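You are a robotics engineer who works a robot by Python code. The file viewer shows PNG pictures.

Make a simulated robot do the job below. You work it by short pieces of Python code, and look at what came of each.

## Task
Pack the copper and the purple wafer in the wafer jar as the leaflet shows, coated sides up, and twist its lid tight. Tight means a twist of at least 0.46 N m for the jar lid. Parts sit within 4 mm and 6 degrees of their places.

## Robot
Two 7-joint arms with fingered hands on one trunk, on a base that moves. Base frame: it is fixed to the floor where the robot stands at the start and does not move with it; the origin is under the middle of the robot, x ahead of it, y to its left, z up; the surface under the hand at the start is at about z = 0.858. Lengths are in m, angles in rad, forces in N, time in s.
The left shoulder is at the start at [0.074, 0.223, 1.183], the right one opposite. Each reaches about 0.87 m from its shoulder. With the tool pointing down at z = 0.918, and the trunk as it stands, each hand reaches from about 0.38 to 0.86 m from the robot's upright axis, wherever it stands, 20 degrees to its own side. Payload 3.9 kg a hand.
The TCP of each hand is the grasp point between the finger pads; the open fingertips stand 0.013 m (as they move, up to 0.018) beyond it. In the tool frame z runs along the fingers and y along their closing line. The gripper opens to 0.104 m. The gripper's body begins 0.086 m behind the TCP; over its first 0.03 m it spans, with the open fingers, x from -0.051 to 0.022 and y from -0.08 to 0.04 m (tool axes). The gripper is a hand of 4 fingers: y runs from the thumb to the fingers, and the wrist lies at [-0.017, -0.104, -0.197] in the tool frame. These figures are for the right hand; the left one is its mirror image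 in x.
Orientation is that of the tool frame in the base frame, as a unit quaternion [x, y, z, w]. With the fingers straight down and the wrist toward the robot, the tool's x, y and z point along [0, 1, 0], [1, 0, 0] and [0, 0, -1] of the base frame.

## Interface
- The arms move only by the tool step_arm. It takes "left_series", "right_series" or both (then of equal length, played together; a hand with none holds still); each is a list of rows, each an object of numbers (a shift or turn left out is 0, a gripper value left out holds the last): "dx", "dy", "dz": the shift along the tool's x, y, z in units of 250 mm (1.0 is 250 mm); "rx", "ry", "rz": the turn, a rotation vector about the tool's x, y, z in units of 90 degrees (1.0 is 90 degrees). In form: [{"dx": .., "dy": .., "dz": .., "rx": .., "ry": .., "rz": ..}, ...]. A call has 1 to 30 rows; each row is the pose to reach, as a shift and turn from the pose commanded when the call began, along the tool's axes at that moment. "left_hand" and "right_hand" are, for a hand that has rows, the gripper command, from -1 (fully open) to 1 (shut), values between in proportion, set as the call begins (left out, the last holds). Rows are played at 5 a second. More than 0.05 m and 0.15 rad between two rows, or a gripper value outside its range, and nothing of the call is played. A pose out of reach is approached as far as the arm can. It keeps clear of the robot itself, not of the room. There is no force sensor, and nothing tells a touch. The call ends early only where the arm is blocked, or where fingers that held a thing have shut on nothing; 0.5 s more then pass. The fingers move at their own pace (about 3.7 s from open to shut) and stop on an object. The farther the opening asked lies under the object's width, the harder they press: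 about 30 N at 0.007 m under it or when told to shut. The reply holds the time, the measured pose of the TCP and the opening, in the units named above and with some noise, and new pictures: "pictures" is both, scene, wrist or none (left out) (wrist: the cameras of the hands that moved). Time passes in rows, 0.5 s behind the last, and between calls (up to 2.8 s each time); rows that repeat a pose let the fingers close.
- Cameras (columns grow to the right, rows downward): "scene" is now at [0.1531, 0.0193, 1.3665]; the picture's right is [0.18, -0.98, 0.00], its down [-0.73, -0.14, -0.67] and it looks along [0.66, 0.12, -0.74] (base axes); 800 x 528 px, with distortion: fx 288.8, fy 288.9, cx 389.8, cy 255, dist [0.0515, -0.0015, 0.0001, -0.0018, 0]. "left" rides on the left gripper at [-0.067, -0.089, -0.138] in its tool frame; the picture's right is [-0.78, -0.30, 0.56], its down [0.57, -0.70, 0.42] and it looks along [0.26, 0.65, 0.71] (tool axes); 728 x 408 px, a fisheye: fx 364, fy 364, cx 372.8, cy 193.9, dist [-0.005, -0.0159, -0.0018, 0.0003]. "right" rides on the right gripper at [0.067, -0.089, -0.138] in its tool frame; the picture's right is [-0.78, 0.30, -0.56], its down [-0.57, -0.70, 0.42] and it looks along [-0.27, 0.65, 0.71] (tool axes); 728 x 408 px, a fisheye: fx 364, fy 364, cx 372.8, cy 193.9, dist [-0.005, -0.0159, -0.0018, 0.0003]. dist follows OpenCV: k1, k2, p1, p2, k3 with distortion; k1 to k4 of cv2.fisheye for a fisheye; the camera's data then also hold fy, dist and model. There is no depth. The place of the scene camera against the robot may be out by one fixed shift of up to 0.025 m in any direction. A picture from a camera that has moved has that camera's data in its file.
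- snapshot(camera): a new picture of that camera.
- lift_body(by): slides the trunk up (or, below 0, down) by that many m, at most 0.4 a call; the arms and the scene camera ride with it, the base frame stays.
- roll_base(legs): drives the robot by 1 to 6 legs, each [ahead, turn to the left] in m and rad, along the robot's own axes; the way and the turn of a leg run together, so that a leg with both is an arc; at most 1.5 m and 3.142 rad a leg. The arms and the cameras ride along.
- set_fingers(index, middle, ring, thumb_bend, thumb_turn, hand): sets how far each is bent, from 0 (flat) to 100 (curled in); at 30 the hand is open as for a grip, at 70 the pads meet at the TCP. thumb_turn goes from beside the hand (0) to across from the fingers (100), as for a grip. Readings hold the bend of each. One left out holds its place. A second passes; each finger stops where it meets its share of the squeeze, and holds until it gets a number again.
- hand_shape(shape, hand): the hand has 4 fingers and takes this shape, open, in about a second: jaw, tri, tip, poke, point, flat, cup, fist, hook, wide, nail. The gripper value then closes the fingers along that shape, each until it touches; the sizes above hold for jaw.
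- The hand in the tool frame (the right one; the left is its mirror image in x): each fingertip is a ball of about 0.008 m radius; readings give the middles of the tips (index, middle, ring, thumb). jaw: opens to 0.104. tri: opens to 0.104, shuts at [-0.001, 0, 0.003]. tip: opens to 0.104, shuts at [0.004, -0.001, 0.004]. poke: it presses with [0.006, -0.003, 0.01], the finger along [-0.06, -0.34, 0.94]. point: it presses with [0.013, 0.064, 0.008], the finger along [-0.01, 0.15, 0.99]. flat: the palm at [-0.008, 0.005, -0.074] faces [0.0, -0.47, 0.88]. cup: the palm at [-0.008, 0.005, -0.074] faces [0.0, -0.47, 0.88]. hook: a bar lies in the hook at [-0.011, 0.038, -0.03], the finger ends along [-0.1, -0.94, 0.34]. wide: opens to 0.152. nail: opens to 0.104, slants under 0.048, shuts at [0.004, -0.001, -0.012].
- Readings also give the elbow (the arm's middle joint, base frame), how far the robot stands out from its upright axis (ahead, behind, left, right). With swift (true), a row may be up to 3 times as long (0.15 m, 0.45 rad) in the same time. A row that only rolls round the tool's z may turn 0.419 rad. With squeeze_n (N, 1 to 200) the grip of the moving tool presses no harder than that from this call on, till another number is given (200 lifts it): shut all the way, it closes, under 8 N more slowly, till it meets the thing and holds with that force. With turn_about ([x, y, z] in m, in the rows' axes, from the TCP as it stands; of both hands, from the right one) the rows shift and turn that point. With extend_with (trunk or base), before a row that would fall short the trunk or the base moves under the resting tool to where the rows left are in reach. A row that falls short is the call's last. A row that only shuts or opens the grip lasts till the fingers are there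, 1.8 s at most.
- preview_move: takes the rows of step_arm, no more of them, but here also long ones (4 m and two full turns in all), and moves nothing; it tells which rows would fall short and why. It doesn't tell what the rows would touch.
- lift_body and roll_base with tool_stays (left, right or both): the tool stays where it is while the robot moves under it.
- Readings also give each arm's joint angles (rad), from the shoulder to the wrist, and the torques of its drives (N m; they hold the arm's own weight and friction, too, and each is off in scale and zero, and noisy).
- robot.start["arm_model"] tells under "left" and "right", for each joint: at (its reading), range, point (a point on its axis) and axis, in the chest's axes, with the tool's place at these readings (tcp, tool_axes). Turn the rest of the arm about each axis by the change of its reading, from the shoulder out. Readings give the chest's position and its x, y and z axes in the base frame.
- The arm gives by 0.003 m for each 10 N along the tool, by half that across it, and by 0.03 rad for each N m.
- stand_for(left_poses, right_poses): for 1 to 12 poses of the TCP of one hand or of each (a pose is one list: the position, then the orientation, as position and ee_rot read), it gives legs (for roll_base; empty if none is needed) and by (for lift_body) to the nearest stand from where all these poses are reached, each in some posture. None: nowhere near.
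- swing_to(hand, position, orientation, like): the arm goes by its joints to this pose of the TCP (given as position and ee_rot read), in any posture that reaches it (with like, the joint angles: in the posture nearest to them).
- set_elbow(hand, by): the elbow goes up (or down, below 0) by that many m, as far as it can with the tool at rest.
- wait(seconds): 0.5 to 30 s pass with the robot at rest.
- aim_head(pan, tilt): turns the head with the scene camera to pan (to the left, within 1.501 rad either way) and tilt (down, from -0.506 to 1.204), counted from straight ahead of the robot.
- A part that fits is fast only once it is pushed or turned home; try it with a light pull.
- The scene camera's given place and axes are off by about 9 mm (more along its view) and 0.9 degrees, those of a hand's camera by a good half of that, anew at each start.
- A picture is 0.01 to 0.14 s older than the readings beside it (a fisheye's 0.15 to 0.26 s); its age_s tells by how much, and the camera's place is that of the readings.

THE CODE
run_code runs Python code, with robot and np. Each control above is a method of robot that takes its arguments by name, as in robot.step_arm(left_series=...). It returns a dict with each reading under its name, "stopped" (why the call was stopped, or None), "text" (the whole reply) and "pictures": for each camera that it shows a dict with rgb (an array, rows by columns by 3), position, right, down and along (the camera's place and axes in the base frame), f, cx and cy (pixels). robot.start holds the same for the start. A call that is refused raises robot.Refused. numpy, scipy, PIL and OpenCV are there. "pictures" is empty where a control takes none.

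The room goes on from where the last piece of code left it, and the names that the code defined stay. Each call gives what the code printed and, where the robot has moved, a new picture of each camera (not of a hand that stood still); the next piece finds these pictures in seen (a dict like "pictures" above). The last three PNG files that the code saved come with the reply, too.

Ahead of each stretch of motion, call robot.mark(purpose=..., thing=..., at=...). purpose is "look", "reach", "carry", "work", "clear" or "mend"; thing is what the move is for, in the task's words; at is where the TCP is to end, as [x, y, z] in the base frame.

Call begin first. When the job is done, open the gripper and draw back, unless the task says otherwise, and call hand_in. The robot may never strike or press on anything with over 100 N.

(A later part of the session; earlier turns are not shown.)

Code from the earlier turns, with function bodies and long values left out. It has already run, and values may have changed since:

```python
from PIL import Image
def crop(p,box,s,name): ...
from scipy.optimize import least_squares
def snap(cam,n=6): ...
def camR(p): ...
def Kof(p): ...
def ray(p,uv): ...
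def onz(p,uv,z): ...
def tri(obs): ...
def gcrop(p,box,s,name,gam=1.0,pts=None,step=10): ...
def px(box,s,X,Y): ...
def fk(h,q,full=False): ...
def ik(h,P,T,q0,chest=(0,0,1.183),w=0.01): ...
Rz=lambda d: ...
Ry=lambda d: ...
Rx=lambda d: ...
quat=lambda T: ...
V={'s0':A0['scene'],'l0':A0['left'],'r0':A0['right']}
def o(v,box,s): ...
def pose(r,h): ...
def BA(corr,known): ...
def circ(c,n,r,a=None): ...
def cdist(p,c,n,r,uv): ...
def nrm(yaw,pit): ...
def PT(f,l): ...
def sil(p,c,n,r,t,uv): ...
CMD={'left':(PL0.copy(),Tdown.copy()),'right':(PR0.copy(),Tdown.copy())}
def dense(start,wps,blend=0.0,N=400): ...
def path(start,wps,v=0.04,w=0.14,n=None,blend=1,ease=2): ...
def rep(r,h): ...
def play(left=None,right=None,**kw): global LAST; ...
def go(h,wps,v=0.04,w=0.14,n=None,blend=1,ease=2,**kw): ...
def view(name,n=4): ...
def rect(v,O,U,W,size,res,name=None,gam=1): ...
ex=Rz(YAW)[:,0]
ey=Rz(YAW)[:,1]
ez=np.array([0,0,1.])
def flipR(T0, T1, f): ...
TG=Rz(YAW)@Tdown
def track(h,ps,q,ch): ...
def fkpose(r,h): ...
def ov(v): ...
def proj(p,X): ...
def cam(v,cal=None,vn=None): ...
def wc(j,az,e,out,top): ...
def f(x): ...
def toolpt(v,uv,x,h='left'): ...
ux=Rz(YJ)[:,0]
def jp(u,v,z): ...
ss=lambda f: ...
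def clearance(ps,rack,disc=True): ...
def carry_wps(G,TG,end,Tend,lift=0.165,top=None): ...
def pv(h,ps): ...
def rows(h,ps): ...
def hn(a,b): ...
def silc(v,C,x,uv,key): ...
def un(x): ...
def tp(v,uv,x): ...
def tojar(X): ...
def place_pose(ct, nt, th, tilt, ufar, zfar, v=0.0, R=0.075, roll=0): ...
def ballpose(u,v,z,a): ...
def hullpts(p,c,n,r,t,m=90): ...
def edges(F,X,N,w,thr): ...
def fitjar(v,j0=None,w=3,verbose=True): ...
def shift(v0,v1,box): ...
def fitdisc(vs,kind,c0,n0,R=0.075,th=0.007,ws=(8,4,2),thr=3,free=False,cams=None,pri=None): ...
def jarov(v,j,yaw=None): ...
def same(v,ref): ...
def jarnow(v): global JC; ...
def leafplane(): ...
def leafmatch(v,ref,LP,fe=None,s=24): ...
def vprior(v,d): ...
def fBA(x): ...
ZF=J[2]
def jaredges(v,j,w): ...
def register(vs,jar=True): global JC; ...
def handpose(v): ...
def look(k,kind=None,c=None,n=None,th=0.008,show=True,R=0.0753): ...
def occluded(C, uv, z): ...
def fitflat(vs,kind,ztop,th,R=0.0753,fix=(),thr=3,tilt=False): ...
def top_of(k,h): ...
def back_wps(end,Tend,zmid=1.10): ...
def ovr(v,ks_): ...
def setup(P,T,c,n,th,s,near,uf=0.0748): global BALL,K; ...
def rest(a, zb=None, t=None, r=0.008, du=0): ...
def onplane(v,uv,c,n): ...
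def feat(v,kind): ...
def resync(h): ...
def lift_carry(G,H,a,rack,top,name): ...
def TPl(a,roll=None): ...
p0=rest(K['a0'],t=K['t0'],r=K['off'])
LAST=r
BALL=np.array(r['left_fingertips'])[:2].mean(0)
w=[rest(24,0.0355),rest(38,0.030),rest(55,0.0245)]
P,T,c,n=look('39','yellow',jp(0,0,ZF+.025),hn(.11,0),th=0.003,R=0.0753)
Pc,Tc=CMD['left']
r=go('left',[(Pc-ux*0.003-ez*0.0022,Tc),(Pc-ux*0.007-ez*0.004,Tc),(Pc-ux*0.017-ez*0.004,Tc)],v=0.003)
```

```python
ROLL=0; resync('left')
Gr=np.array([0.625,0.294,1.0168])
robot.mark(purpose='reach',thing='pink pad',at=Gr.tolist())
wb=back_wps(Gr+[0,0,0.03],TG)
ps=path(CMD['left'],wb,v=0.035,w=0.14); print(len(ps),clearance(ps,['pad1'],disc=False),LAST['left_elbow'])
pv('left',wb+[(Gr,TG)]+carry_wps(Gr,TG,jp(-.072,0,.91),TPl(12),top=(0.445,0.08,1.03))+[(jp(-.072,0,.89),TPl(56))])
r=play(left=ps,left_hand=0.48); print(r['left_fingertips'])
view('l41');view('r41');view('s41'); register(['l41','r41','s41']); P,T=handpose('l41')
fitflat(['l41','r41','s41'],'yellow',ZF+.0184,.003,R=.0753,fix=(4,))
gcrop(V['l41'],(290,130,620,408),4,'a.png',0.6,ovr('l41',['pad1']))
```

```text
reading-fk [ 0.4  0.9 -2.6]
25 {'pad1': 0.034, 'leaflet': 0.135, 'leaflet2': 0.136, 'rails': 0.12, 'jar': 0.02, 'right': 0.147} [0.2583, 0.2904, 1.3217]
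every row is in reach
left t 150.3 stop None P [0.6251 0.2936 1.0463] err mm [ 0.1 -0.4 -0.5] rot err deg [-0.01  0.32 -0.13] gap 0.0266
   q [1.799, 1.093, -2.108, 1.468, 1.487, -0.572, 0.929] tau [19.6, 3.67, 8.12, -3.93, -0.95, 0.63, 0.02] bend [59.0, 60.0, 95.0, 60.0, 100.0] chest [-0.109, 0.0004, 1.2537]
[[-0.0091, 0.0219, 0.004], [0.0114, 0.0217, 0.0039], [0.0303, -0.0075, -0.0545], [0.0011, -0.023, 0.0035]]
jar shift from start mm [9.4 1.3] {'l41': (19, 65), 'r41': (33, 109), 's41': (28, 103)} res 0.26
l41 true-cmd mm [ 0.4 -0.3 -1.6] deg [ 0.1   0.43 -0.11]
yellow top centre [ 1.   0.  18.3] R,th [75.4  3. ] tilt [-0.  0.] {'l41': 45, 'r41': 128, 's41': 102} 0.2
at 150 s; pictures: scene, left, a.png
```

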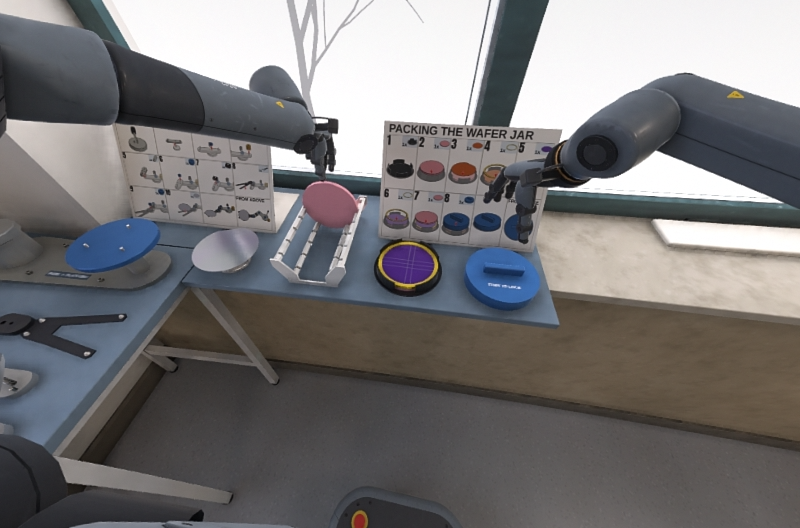

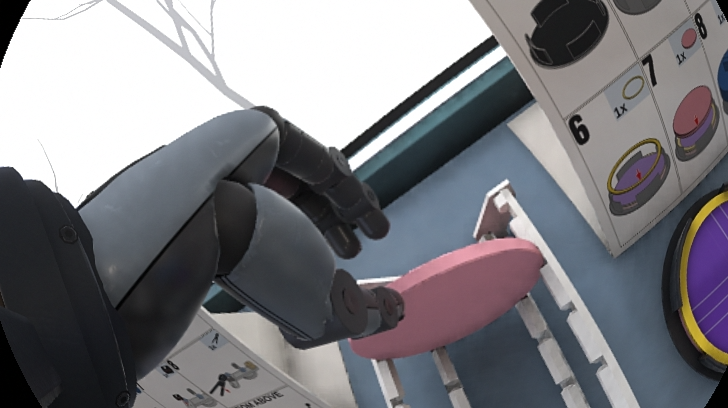

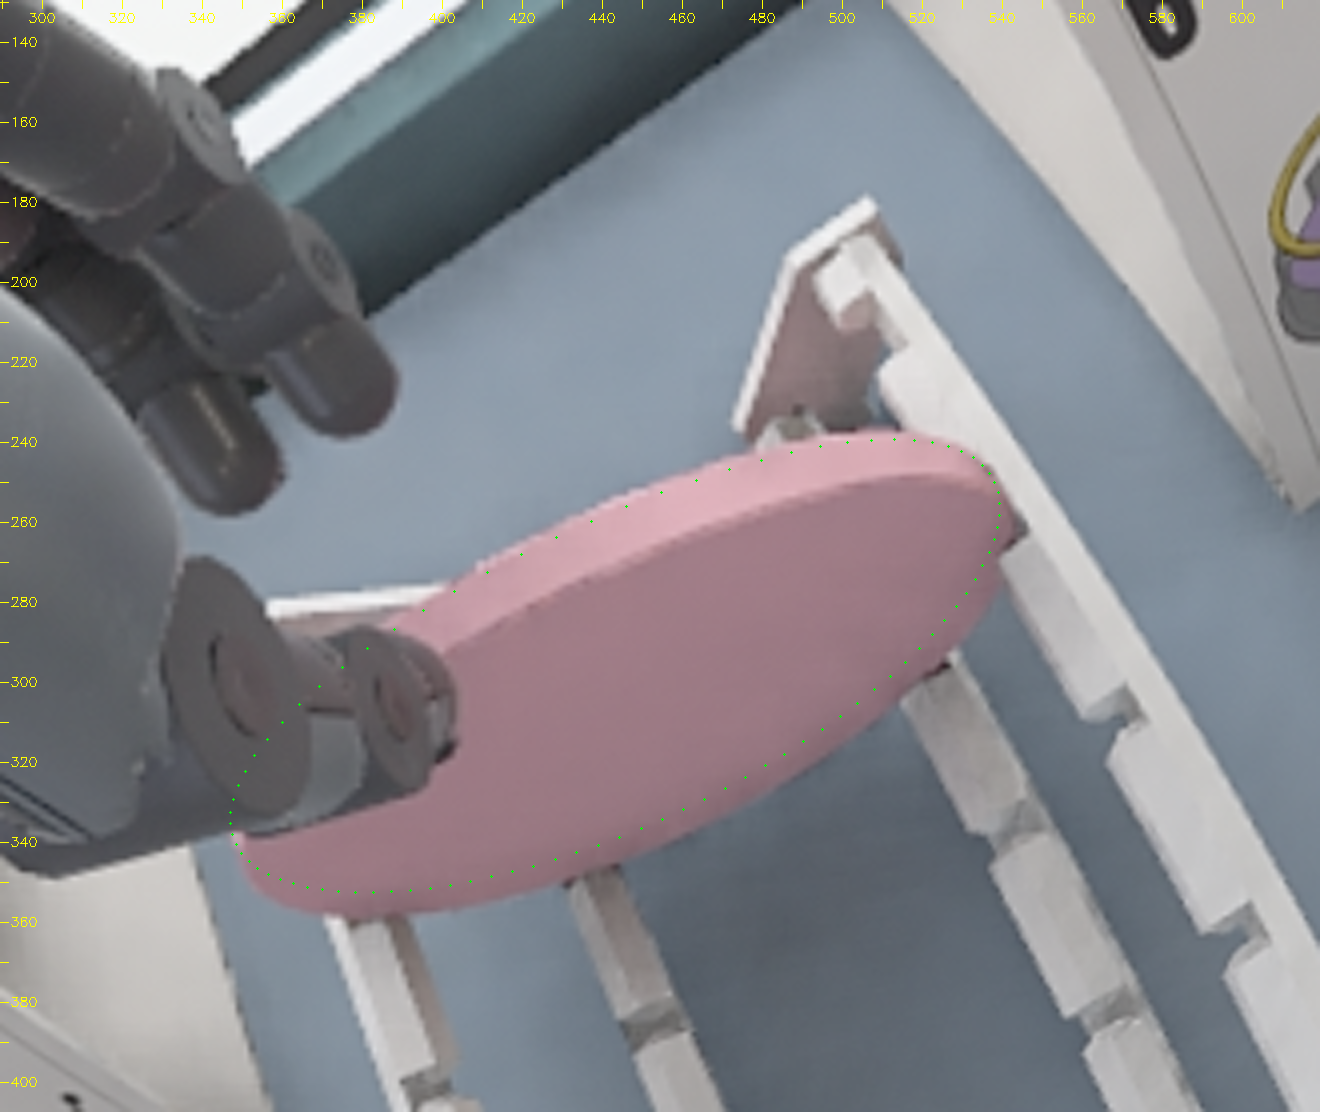

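```python
G=np.array([0.624,0.2938,1.017])
r=go('left',[(G,TG)],v=0.015)
r=play(left=[CMD['left']]*2,left_hand=1,squeeze_n=7)
tips=np.array(r['left_fingertips']); d=tips[:2,1].mean()-tips[3,1]; print(tips.tolist(),d); assert 0.019<d<0.025
lift_carry(G,jp(-0.072,0.0015,0.928),12,[],(0.445,0.08,1.03),'pink pad')
P,T=CMD['left']
P,T,c,n=look('42','pink2',P+T@[0.002,-0.004,.073],T@[0,-1,-.02],th=0.008,R=0.0753)
```

```text
left t 151.6 stop None P [0.625  0.2933 1.0159] err mm [ 1.  -0.5 -1.1] rot err deg [ 0.07  0.41 -0.13] gap 0.0266
   q [1.763, 1.066, -2.145, 1.459, 1.424, -0.511, 0.997] tau [19.35, 4.37, 8.06, -4.1, -0.91, 0.68, 0.03] bend [59.0, 60.0, 95.0, 60.0, 100.0] chest [-0.1091, 0.0003, 1.254]
left t 153.7 stop None P [0.6249 0.2933 1.0161] err mm [ 0.9 -0.5 -0.9] rot err deg [ 0.07  0.41 -0.13] gap 0.005
   q [1.763, 1.066, -2.145, 1.459, 1.424, -0.511, 0.998] tau [19.28, 3.93, 8.03, -4.28, -0.81, 0.5, -0.02] bend [70.0, 70.0, 100.0, 65.0, 100.0] chest [-0.1092, 0.0005, 1.254]
[[-0.0074, 0.0061, 0.0044], [0.0101, 0.0081, 0.0043], [0.0294, -0.0066, -0.0617], [0.0007, -0.0151, 0.0025]] 0.0222
every row is in reach
30 {'leaflet': 0.046, 'leaflet2': 0.128, 'rails': 0.061, 'jar': 0.012, 'right': 0.11}
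left t 156.2 stop None P [0.6235 0.2931 1.1822] err mm [-0.5 -0.7  0.2] rot err deg [ 0.08  0.24 -0.13] gap 0.005
   q [1.983, 1.155, -2.0, 1.417, 1.721, -0.829, 0.689] tau [19.05, 2.04, 8.89, -4.64, -1.04, 0.66, -0.05] bend [70.0, 70.0, 100.0, 65.0, 100.0] chest [-0.1092, 0.0006, 1.254]
[[-0.0074, 0.0061, 0.0044], [0.0101, 0.0081, 0.0043], [0.0302, -0.0046, -0.0642], [0.0007, -0.0151, 0.0025]]
left t 162.7 stop None P [0.4399 0.0659 0.9275] err mm [-0.1  1.3 -0.5] rot err deg [ 0.03  0.23 -0.19] gap 0.005
   q [1.691, 0.682, -2.246, 2.1, 0.443, -1.075, -0.759] tau [16.02, 4.32, 6.74, 0.06, -0.89, -0.35, -0.15] bend [70.0, 70.0, 100.0, 65.0, 100.0] chest [-0.1091, 0.0006, 1.2536]
[[-0.0074, 0.0061, 0.0044], [0.0101, 0.0081, 0.0043], [0.0302, -0.0046, -0.0642], [0.0007, -0.0151, 0.0025]]
jar shift from start mm [9.  1.3] {'l42': (19, 55), 'r42': (33, 64)} res 0.32
l42 true-cmd mm [-1.7  1.1 -1.2] deg [0.07 0.36 0.07]
  tips [[-70.2, 10.1, 61.6], [-70.7, -7.4, 59.6], [-67.5, 2.0, 82.7]]
['l42', 'r42'] c [-1.1 -0.3 56.3] tilt,roll [11.1 -0.5] R,th [0.0753 0.008 ] {'l42': 78, 'r42': 85} 0.12
  in tool [ 0.003  -0.0035  0.073 ] [ 0.007  -0.9997 -0.0219]
at 163 s; pictures: scene, left, a.png, b.png
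```

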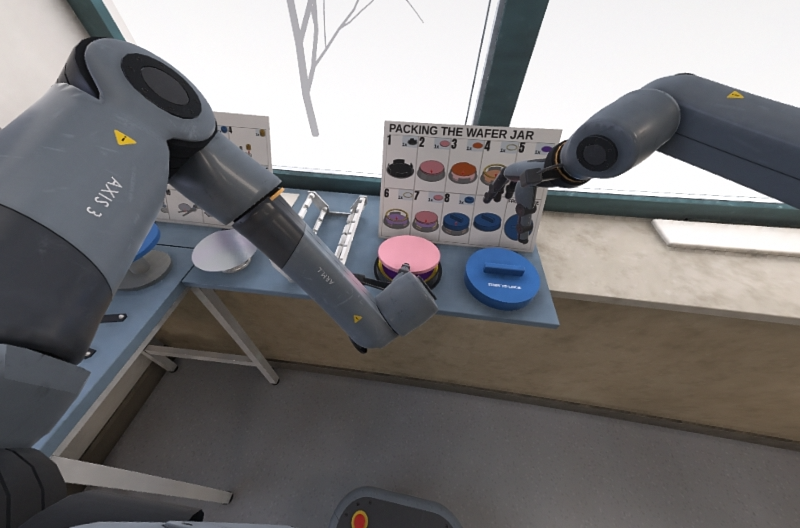

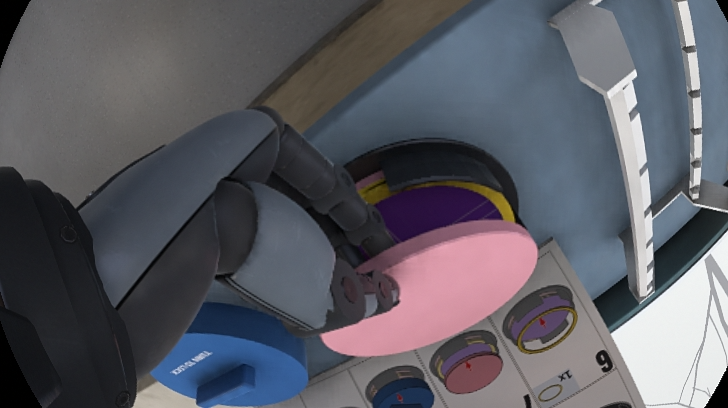

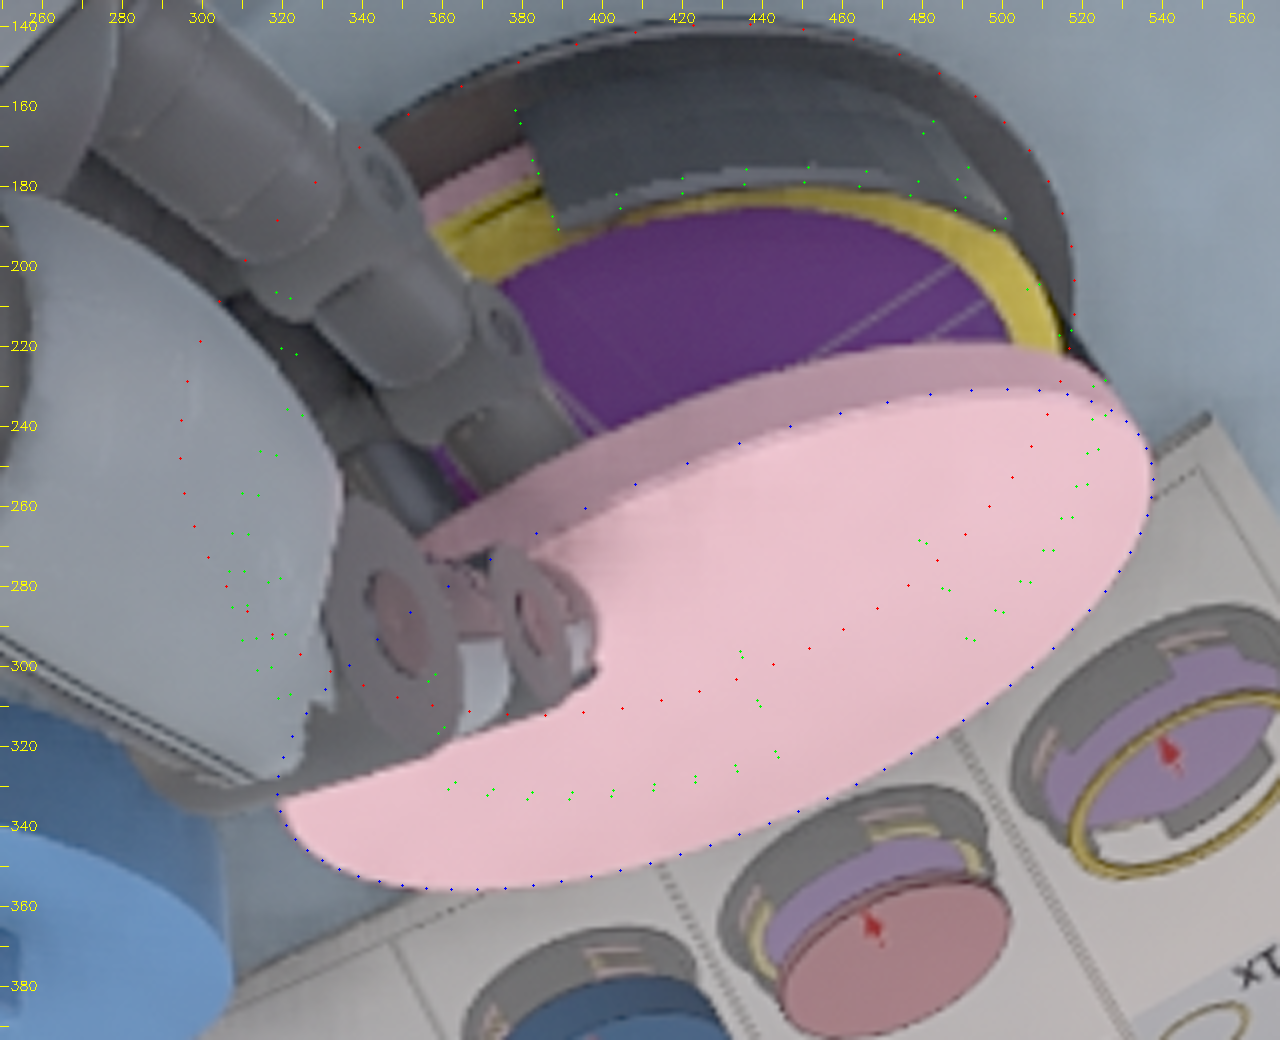

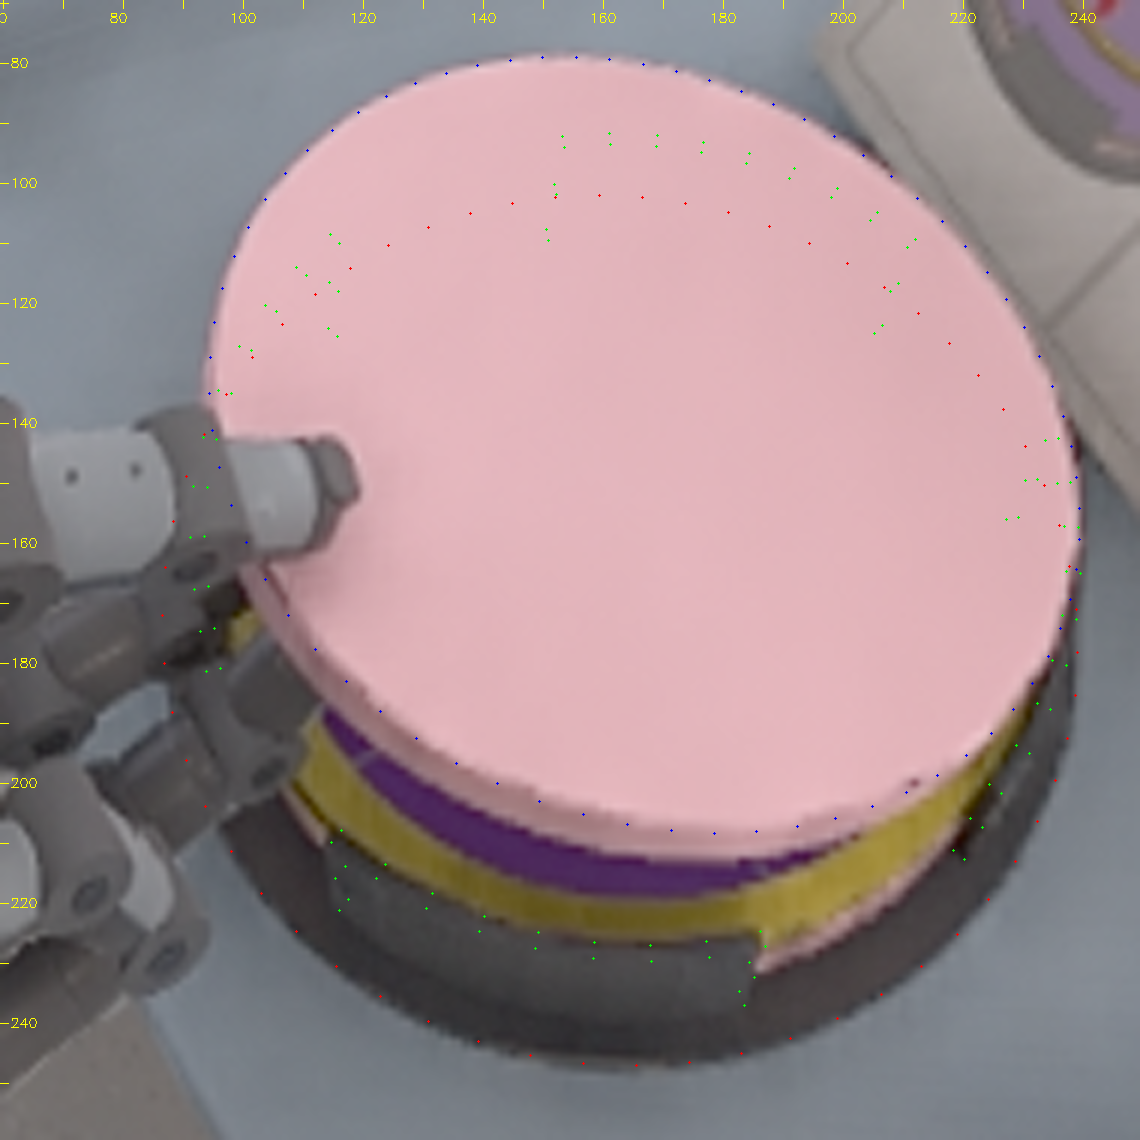

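```python
setup(P,T,c,n,0.008,0.0183,0.075,uf=0.0733)
p0=rest(K['a0'],t=K['t0'],r=K['off'])
r=go('left',[(p0[0]+[-0.001,0,0.012],p0[1]),p0],v=0.004,w=0.03); print(r['left_fingertips'])
P,T,c,n=look('43','pink2',jp(0.0005,0,ZF+.037),hn(.19,0),th=0.008,R=0.0753)
```

```text
{'l0': 0.1439, 'L': 0.15, 'a0': 12.3538, 't0': 11.0981, 's': 0.0183, 'uf': 0.0733, 'off': 0.0051, 'vb': 0.0017}
  a 12 tilt 11.1 ball u -68.9 z 41.0
left t 164.4 stop None P [0.4411 0.0646 0.9079] err mm [ 1.2 -1.5  0.7] rot err deg [-0.01 -0.29 -0.24] gap 0.005
   q [1.646, 0.653, -2.257, 2.051, 0.41, -1.07, -0.74] tau [15.3, 3.83, 6.82, 0.41, -0.86, -0.39, -0.11] bend [70.0, 70.0, 100.0, 65.0, 100.0] chest [-0.1092, 0.0005, 1.2537]
[[-0.0074, 0.0061, 0.0044], [0.0101, 0.0081, 0.0043], [0.0302, -0.0046, -0.0642], [0.0007, -0.0151, 0.0025]]
jar shift from start mm [9.  1.4] {'l43': (16, 50), 'r43': (33, 70)} res 0.26
l43 true-cmd mm [ 1.1 -2.  -0.1] deg [-0.02 -0.18 -0.04]
  tips [[-67.5, 8.3, 41.9], [-68.0, -9.2, 40.0], [-64.9, 0.2, 63.0]]
['l43', 'r43'] c [-0.1  0.  37.7] tilt,roll [10.8 -0.4] R,th [0.0753 0.008 ] {'l43': 77, 'r43': 86} 0.2
  in tool [ 0.0008 -0.0041  0.0712] [ 0.007  -0.9997 -0.0237]
at 164 s; pictures: scene, left, a.png, b.png
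```

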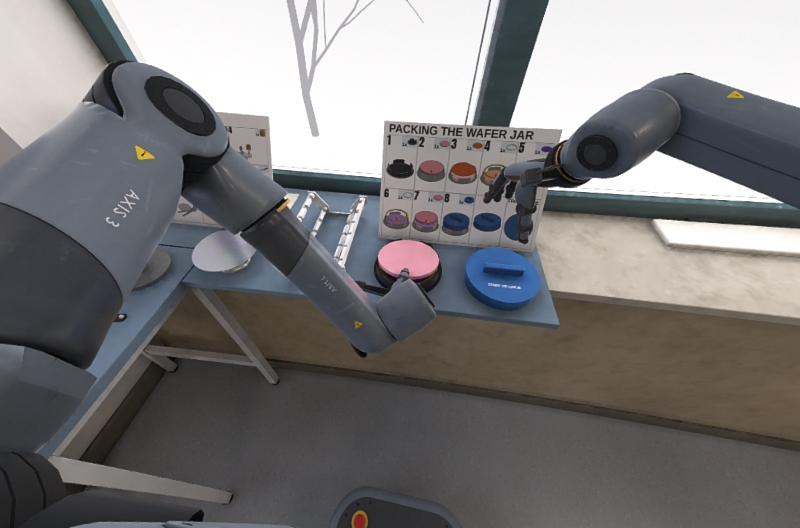

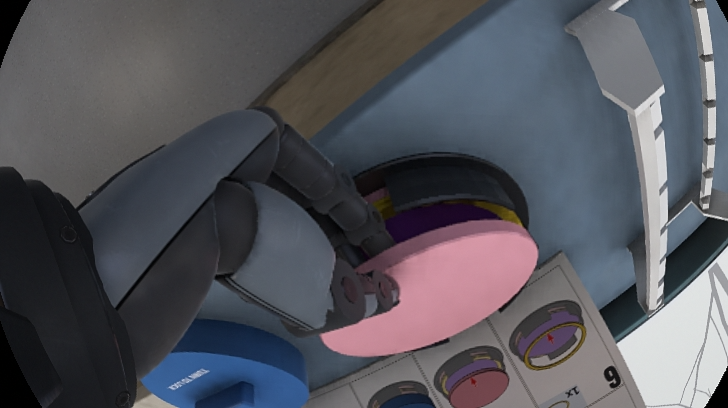

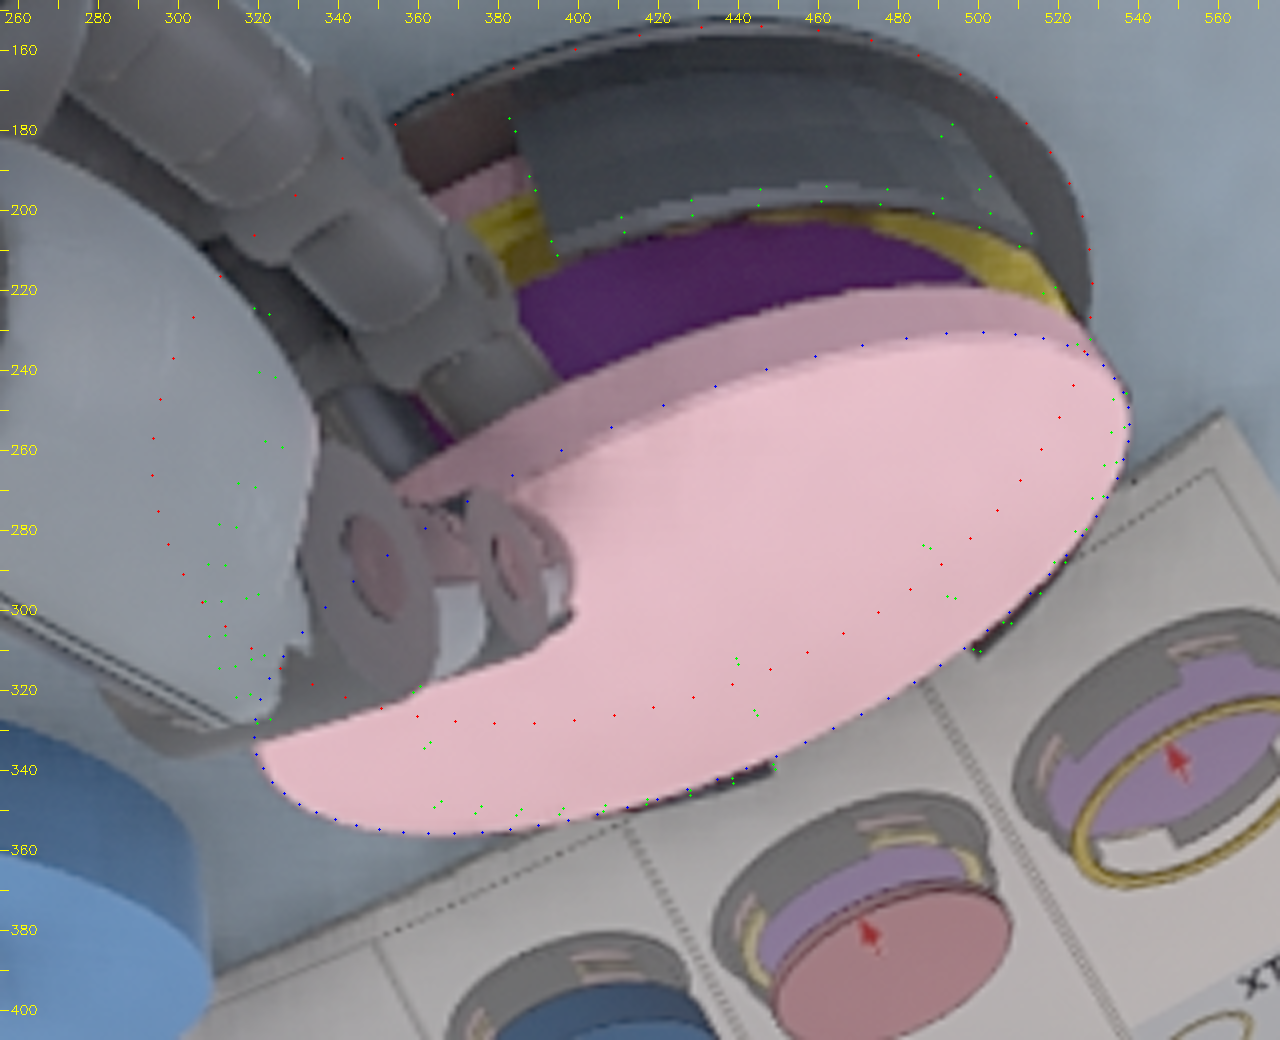

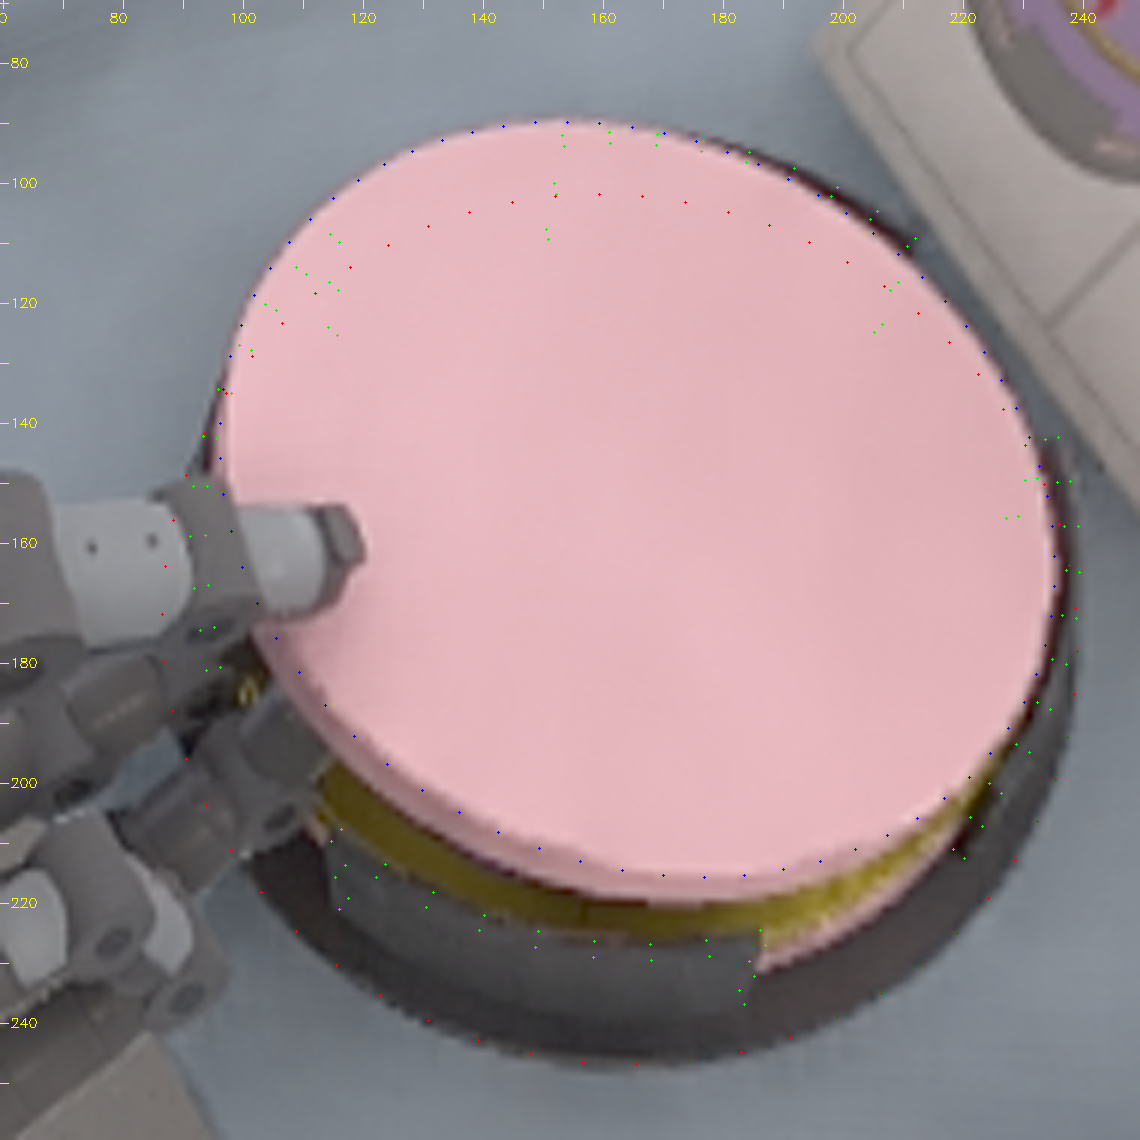

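```python
Pc,Tc=CMD['left']; Pc=Pc+[0.0003,-0.0008,0.0005]
setup(Pc,Tc,c,n,0.008,0.0183,0.075,uf=0.0745); K['vb']=0.001; ROLL=-1.5
r=robot.set_fingers(thumb_bend=44,hand='left'); LAST=r; print(r['left_fingertips'],r['left_bend'])
BALL=np.array(r['left_fingertips'])[:2].mean(0); print(tojar(CMD['left'][0]+CMD['left'][1]@BALL))
w=[rest(25,0.0385),rest(42,0.0335),rest(60,0.0282)]
r=go('left',w,v=0.005,w=0.055); print(r['left_fingertips'])
P,T,c,n=look('44','pink2',jp(0,0,ZF+.031),hn(.11,0),th=0.008,R=0.0753)
```

```text
{'l0': 0.143, 'L': 0.15, 'a0': 12.3538, 't0': 10.8149, 's': 0.0183, 'uf': 0.0745, 'off': 0.0052, 'vb': 0.0007}
[[-0.0071, 0.008, 0.0041], [0.0101, 0.0081, 0.0043], [0.0302, -0.0046, -0.0642], [0.0037, -0.0405, 0.0029]] [70.0, 70.0, 100.0, 48.0, 100.0]
[-68.9033   0.6139  40.6092]
  a 25 tilt 11.2 ball u -69.0 z 38.5
  a 42 tilt 9.0 ball u -72.3 z 33.5
  a 60 tilt 6.8 ball u -75.6 z 28.2
left t 169.8 stop None P [0.4401 0.0668 0.8955] err mm [-0.6  0.8  1.4] rot err deg [-0.04 -0.26 -0.19] gap 0.0386
   q [1.719, 0.656, -1.976, 1.695, 1.918, -0.942, -1.929] tau [17.99, 4.65, 7.76, -2.18, -0.55, 0.11, -0.01] bend [70.0, 70.0, 100.0, 44.0, 100.0] chest [-0.1092, 0.0003, 1.254]
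[[-0.0071, 0.008, 0.0041], [0.0101, 0.0081, 0.0043], [0.0302, -0.0046, -0.0642], [0.0047, -0.0439, 0.0032]]
jar shift from start mm [8.9 1.1] {'l44': (0, 61), 'r44': (33, 61)} res 0.28
l44 true-cmd mm [-0.8  1.9  0.2] deg [-0.34  0.06 -0.06]
  tips [[-76.5, 11.8, 28.3], [-76.1, -5.4, 28.4], [-31.7, 1.5, 55.2]]
['l44', 'r44'] c [ 1.1  0.1 32.2] tilt,roll [5.8 0.8] R,th [0.0753 0.008 ] {'l44': 46, 'r44': 70} 0.25
  in tool [ 0.0063 -0.0608  0.0395] [ 0.0074 -0.5844 -0.8114]
at 170 s; pictures: scene, left, a.png, b.png
```

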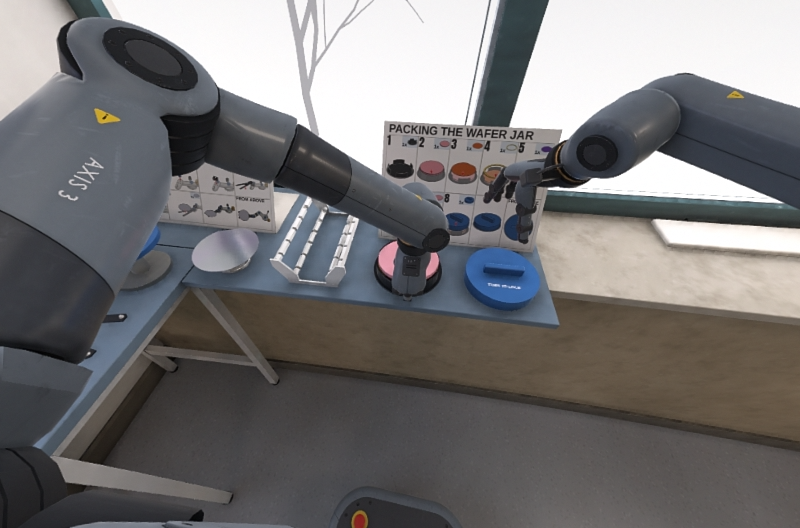

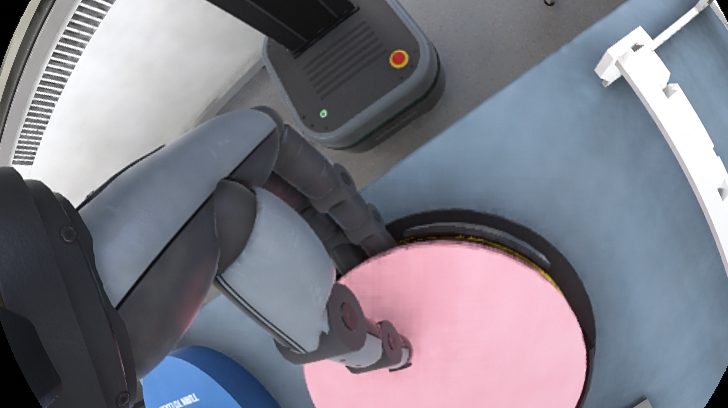

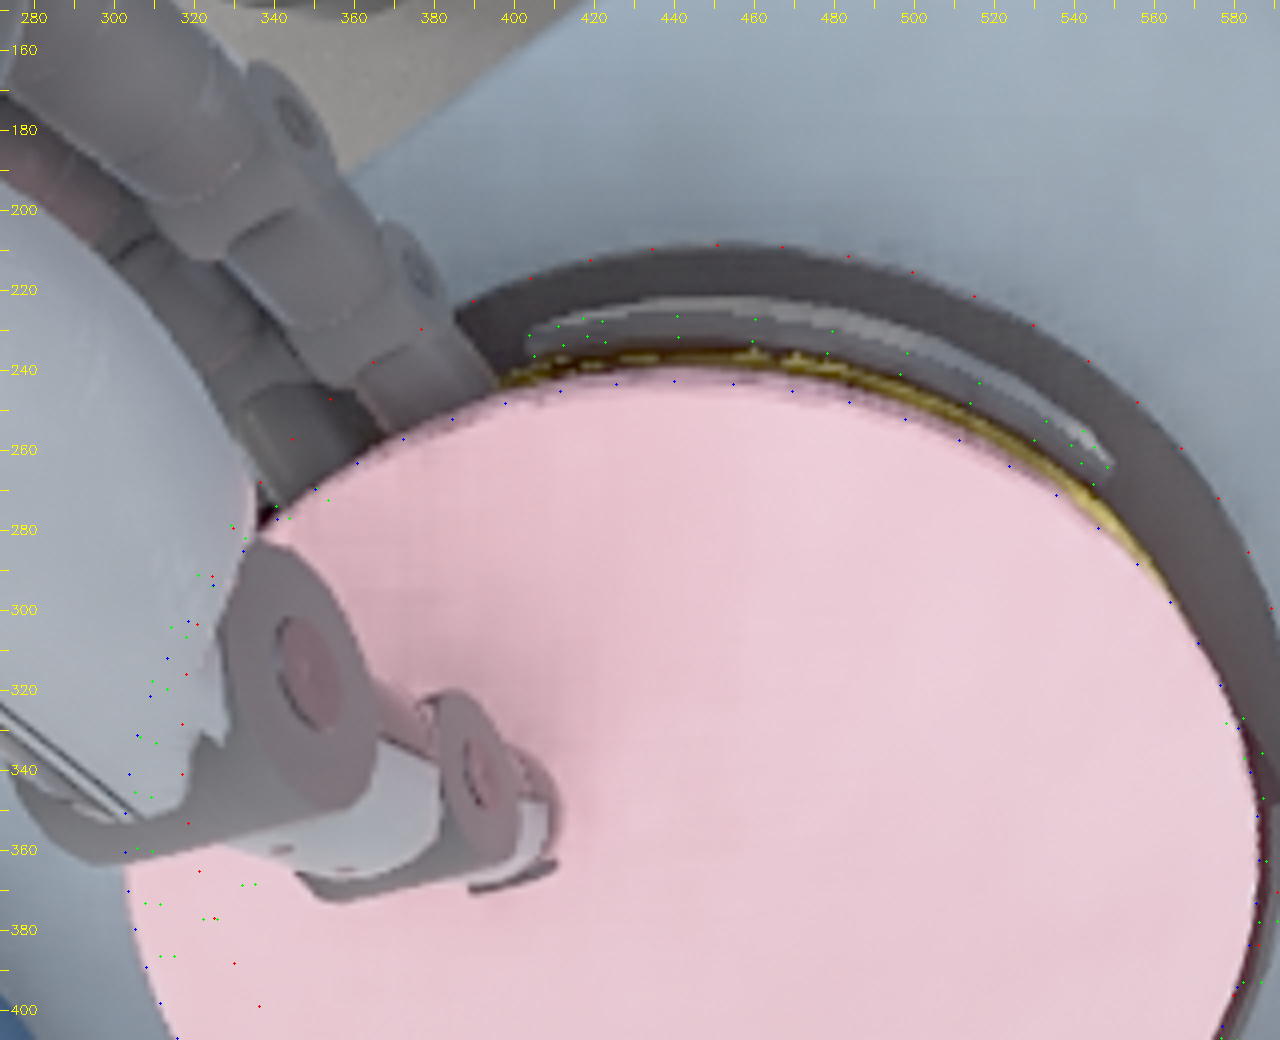

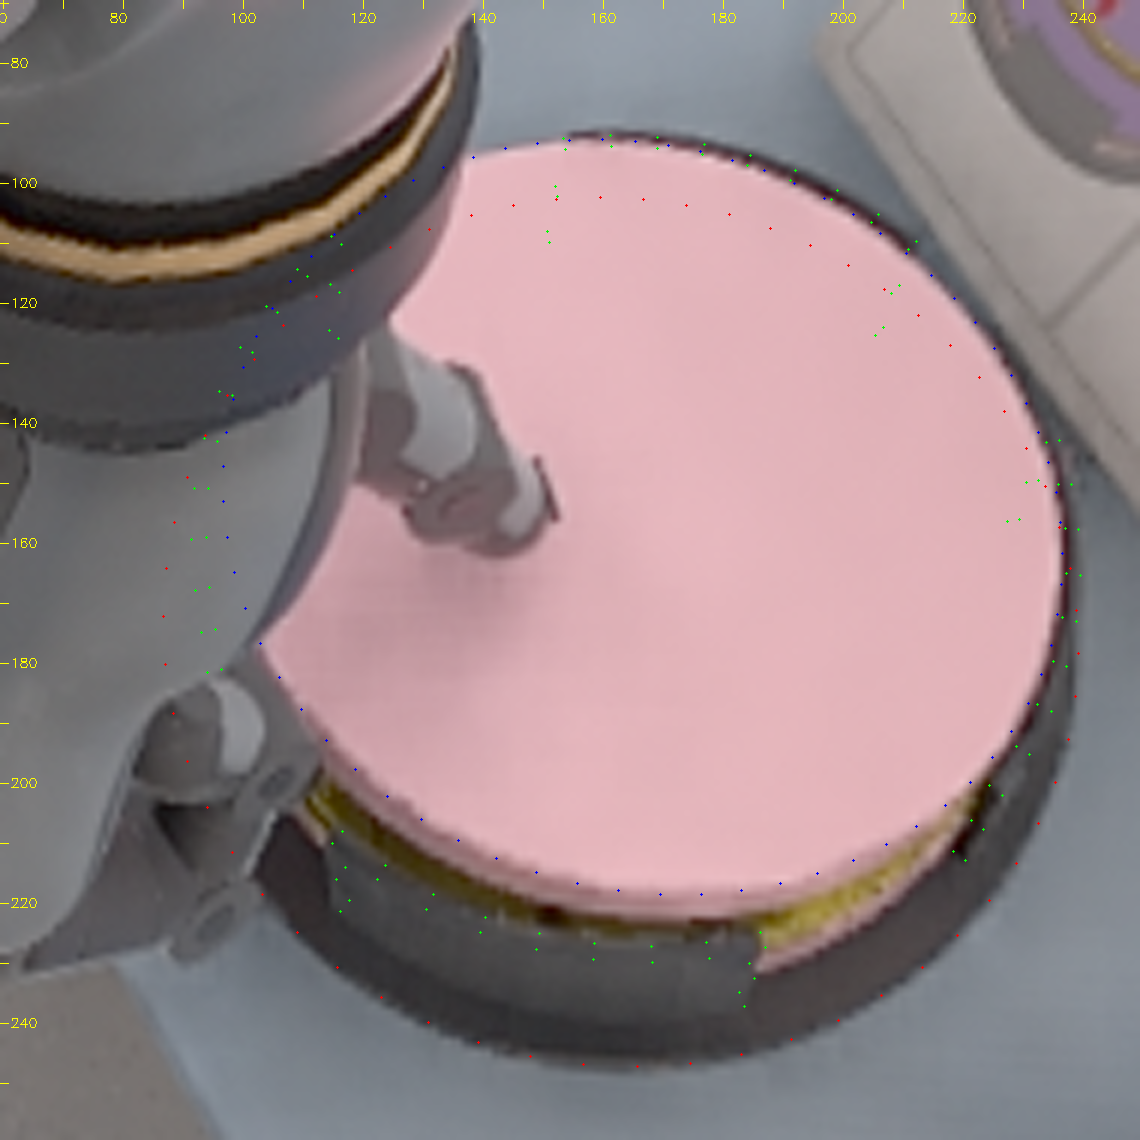

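```python
Pc,Tc=CMD['left']
robot.mark(purpose='clear',thing='pink pad',at=(Pc-ux*.019-ez*.005).tolist())
r=go('left',[(Pc-ux*0.003-ez*0.002,Tc),(Pc-ux*0.008-ez*0.0055,Tc),(Pc-ux*0.019-ez*0.0055,Tc)],v=0.003)
view('l45');view('r45');register(['l45','r45']);handpose('l45')
x=fitflat(['l45','r45'],'pink2',ZF+.0263,.008,R=.0753,fix=(3,4),tilt=True)
gcrop(V['r45'],(60,70,250,260),6,'b.png',0.55)
```

```text
left t 171.8 stop None P [0.4231 0.0675 0.8894] err mm [1.4 2.3 0.8] rot err deg [ 0.04 -0.34 -0.17] gap 0.0386
   q [1.726, 0.67, -1.995, 1.768, 1.878, -0.908, -1.866] tau [17.76, 4.3, 8.17, -1.57, -0.56, 0.08, -0.03] bend [70.0, 70.0, 100.0, 44.0, 100.0] chest [-0.1091, 0.0005, 1.2539]
jar shift from start mm [9.1 0.9] {'l45': (0, 59), 'r45': (33, 68)} res 0.3
l45 true-cmd mm [ 1.4  2.6 -4. ] deg [ 0.08 -0.27 -0.16]
pink2 top centre [ 2.2 -0.  27.2] R,th [75.3  8. ] tilt [ 1.3 -0.9] {'l45': 76, 'r45': 133} 0.39
at 172 s; pictures: scene, left, b.png
```

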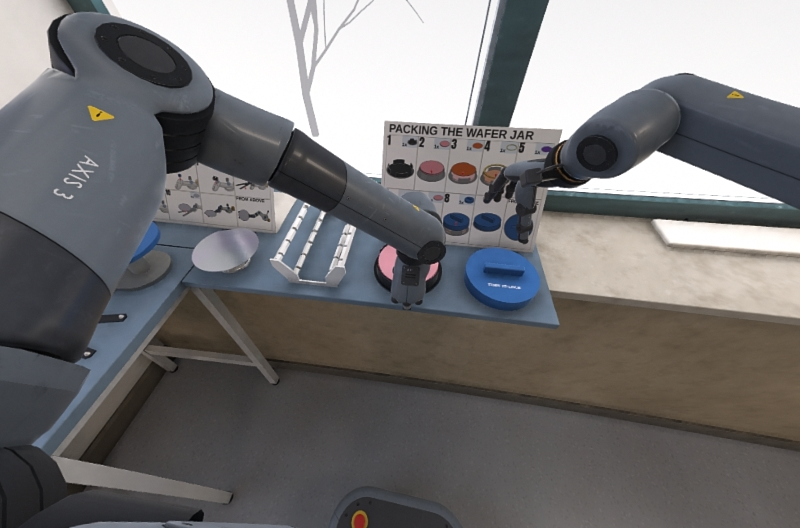

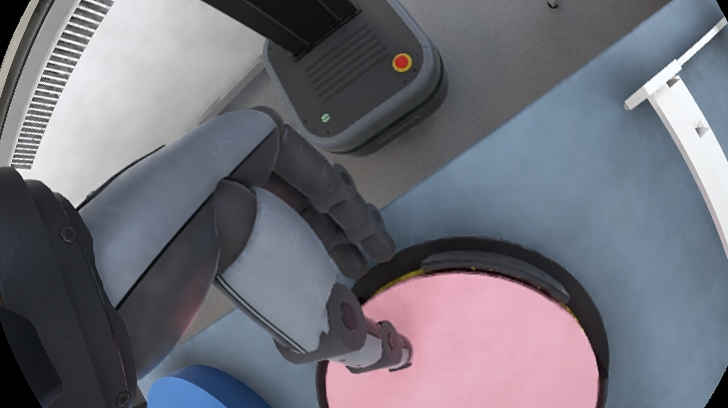

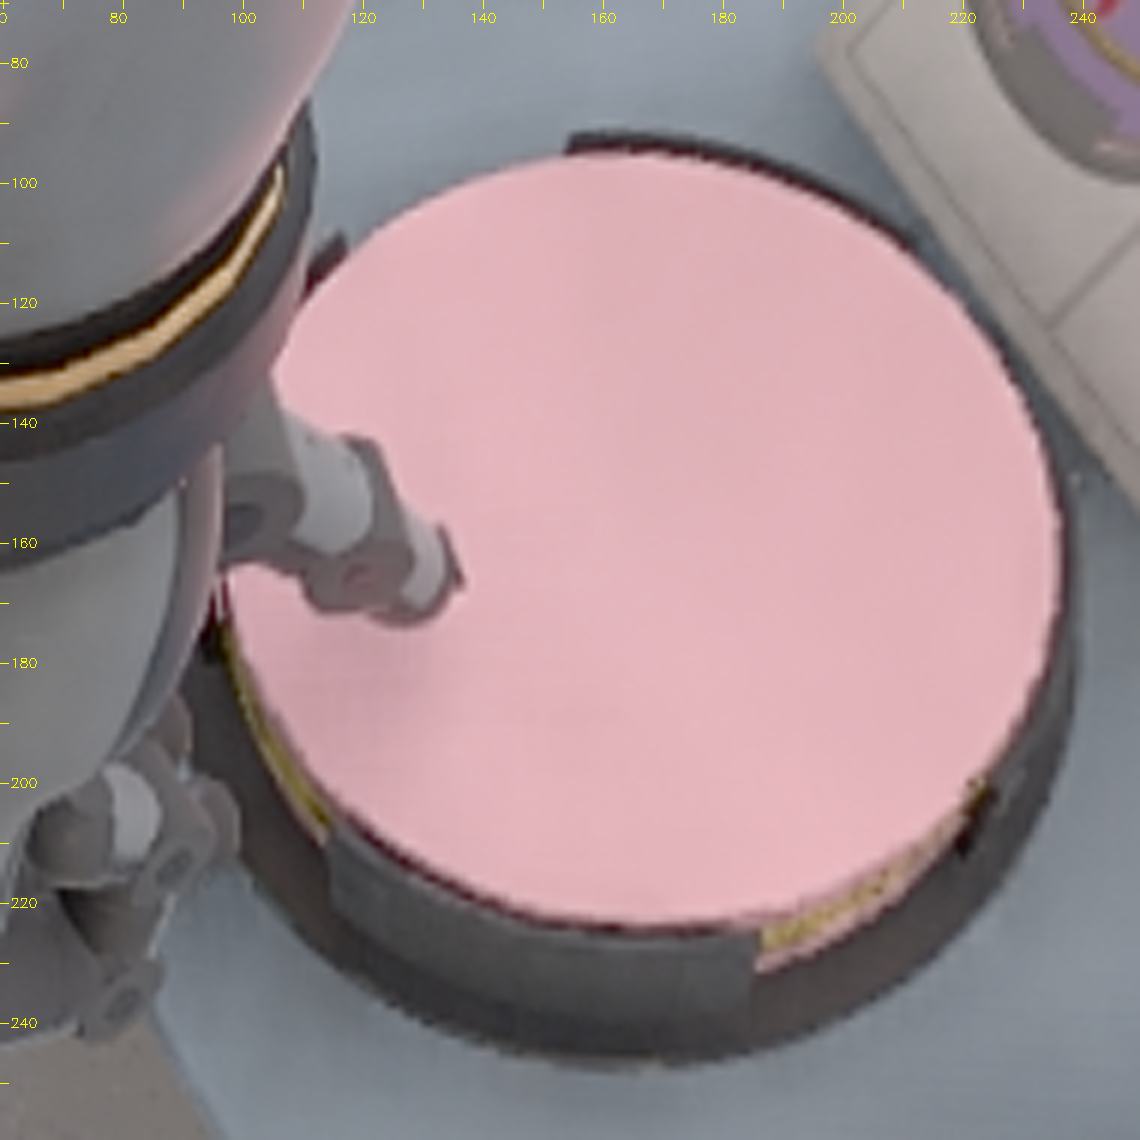

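```python
vs=['l4','l12','l20','l42','r45','r1','s41','s1','l24']
x=np.array([0.5115,-0.1625,0.8865,0.0855,0.030]); C={v:cam(v) for v in vs}
for w_ in (6,3,2):
    UV={}
    for v in vs:
        X,N=hullpts(C[v],x[:3]-ez*x[4]/2,ez,x[3],x[4],140); UV[v]=edges(feat(v,'blue'),X,N,w_,6)
    r=least_squares(lambda x:np.concatenate([sil(C[v],x[:3]-ez*x[4]/2,ez,x[3],x[4],UV[v]) for v in vs]),x,loss='cauchy',f_scale=.4,x_scale=.001); x=r.x
print(x,{v:len(UV[v]) for v in vs},np.median(abs(r.fun))); LID=x
gcrop(V['l12'],(150,280,320,408),7,'a.png',0.7)
gcrop(V['r0'],(330,350,470,408),9,'b.png',0.8)
Image.fromarray(np.hstack([rect(v,np.r_[x[:2],x[2]+.02]+.1*ex+.1*ey,-ey,-ex,(500,500),1/2500,gam=.9) for v in ['r1','s1','l12']])).save('c.png')
```

```text
[ 0.5117 -0.1623  0.8865  0.0852  0.0317] {'l4': 72, 'l12': 88, 'l20': 95, 'l42': 83, 'r45': 85, 'r1': 83, 's41': 140, 's1': 140, 'l24': 40} 0.1107547984711914
at 172 s; pictures: a.png, b.png, c.png
```

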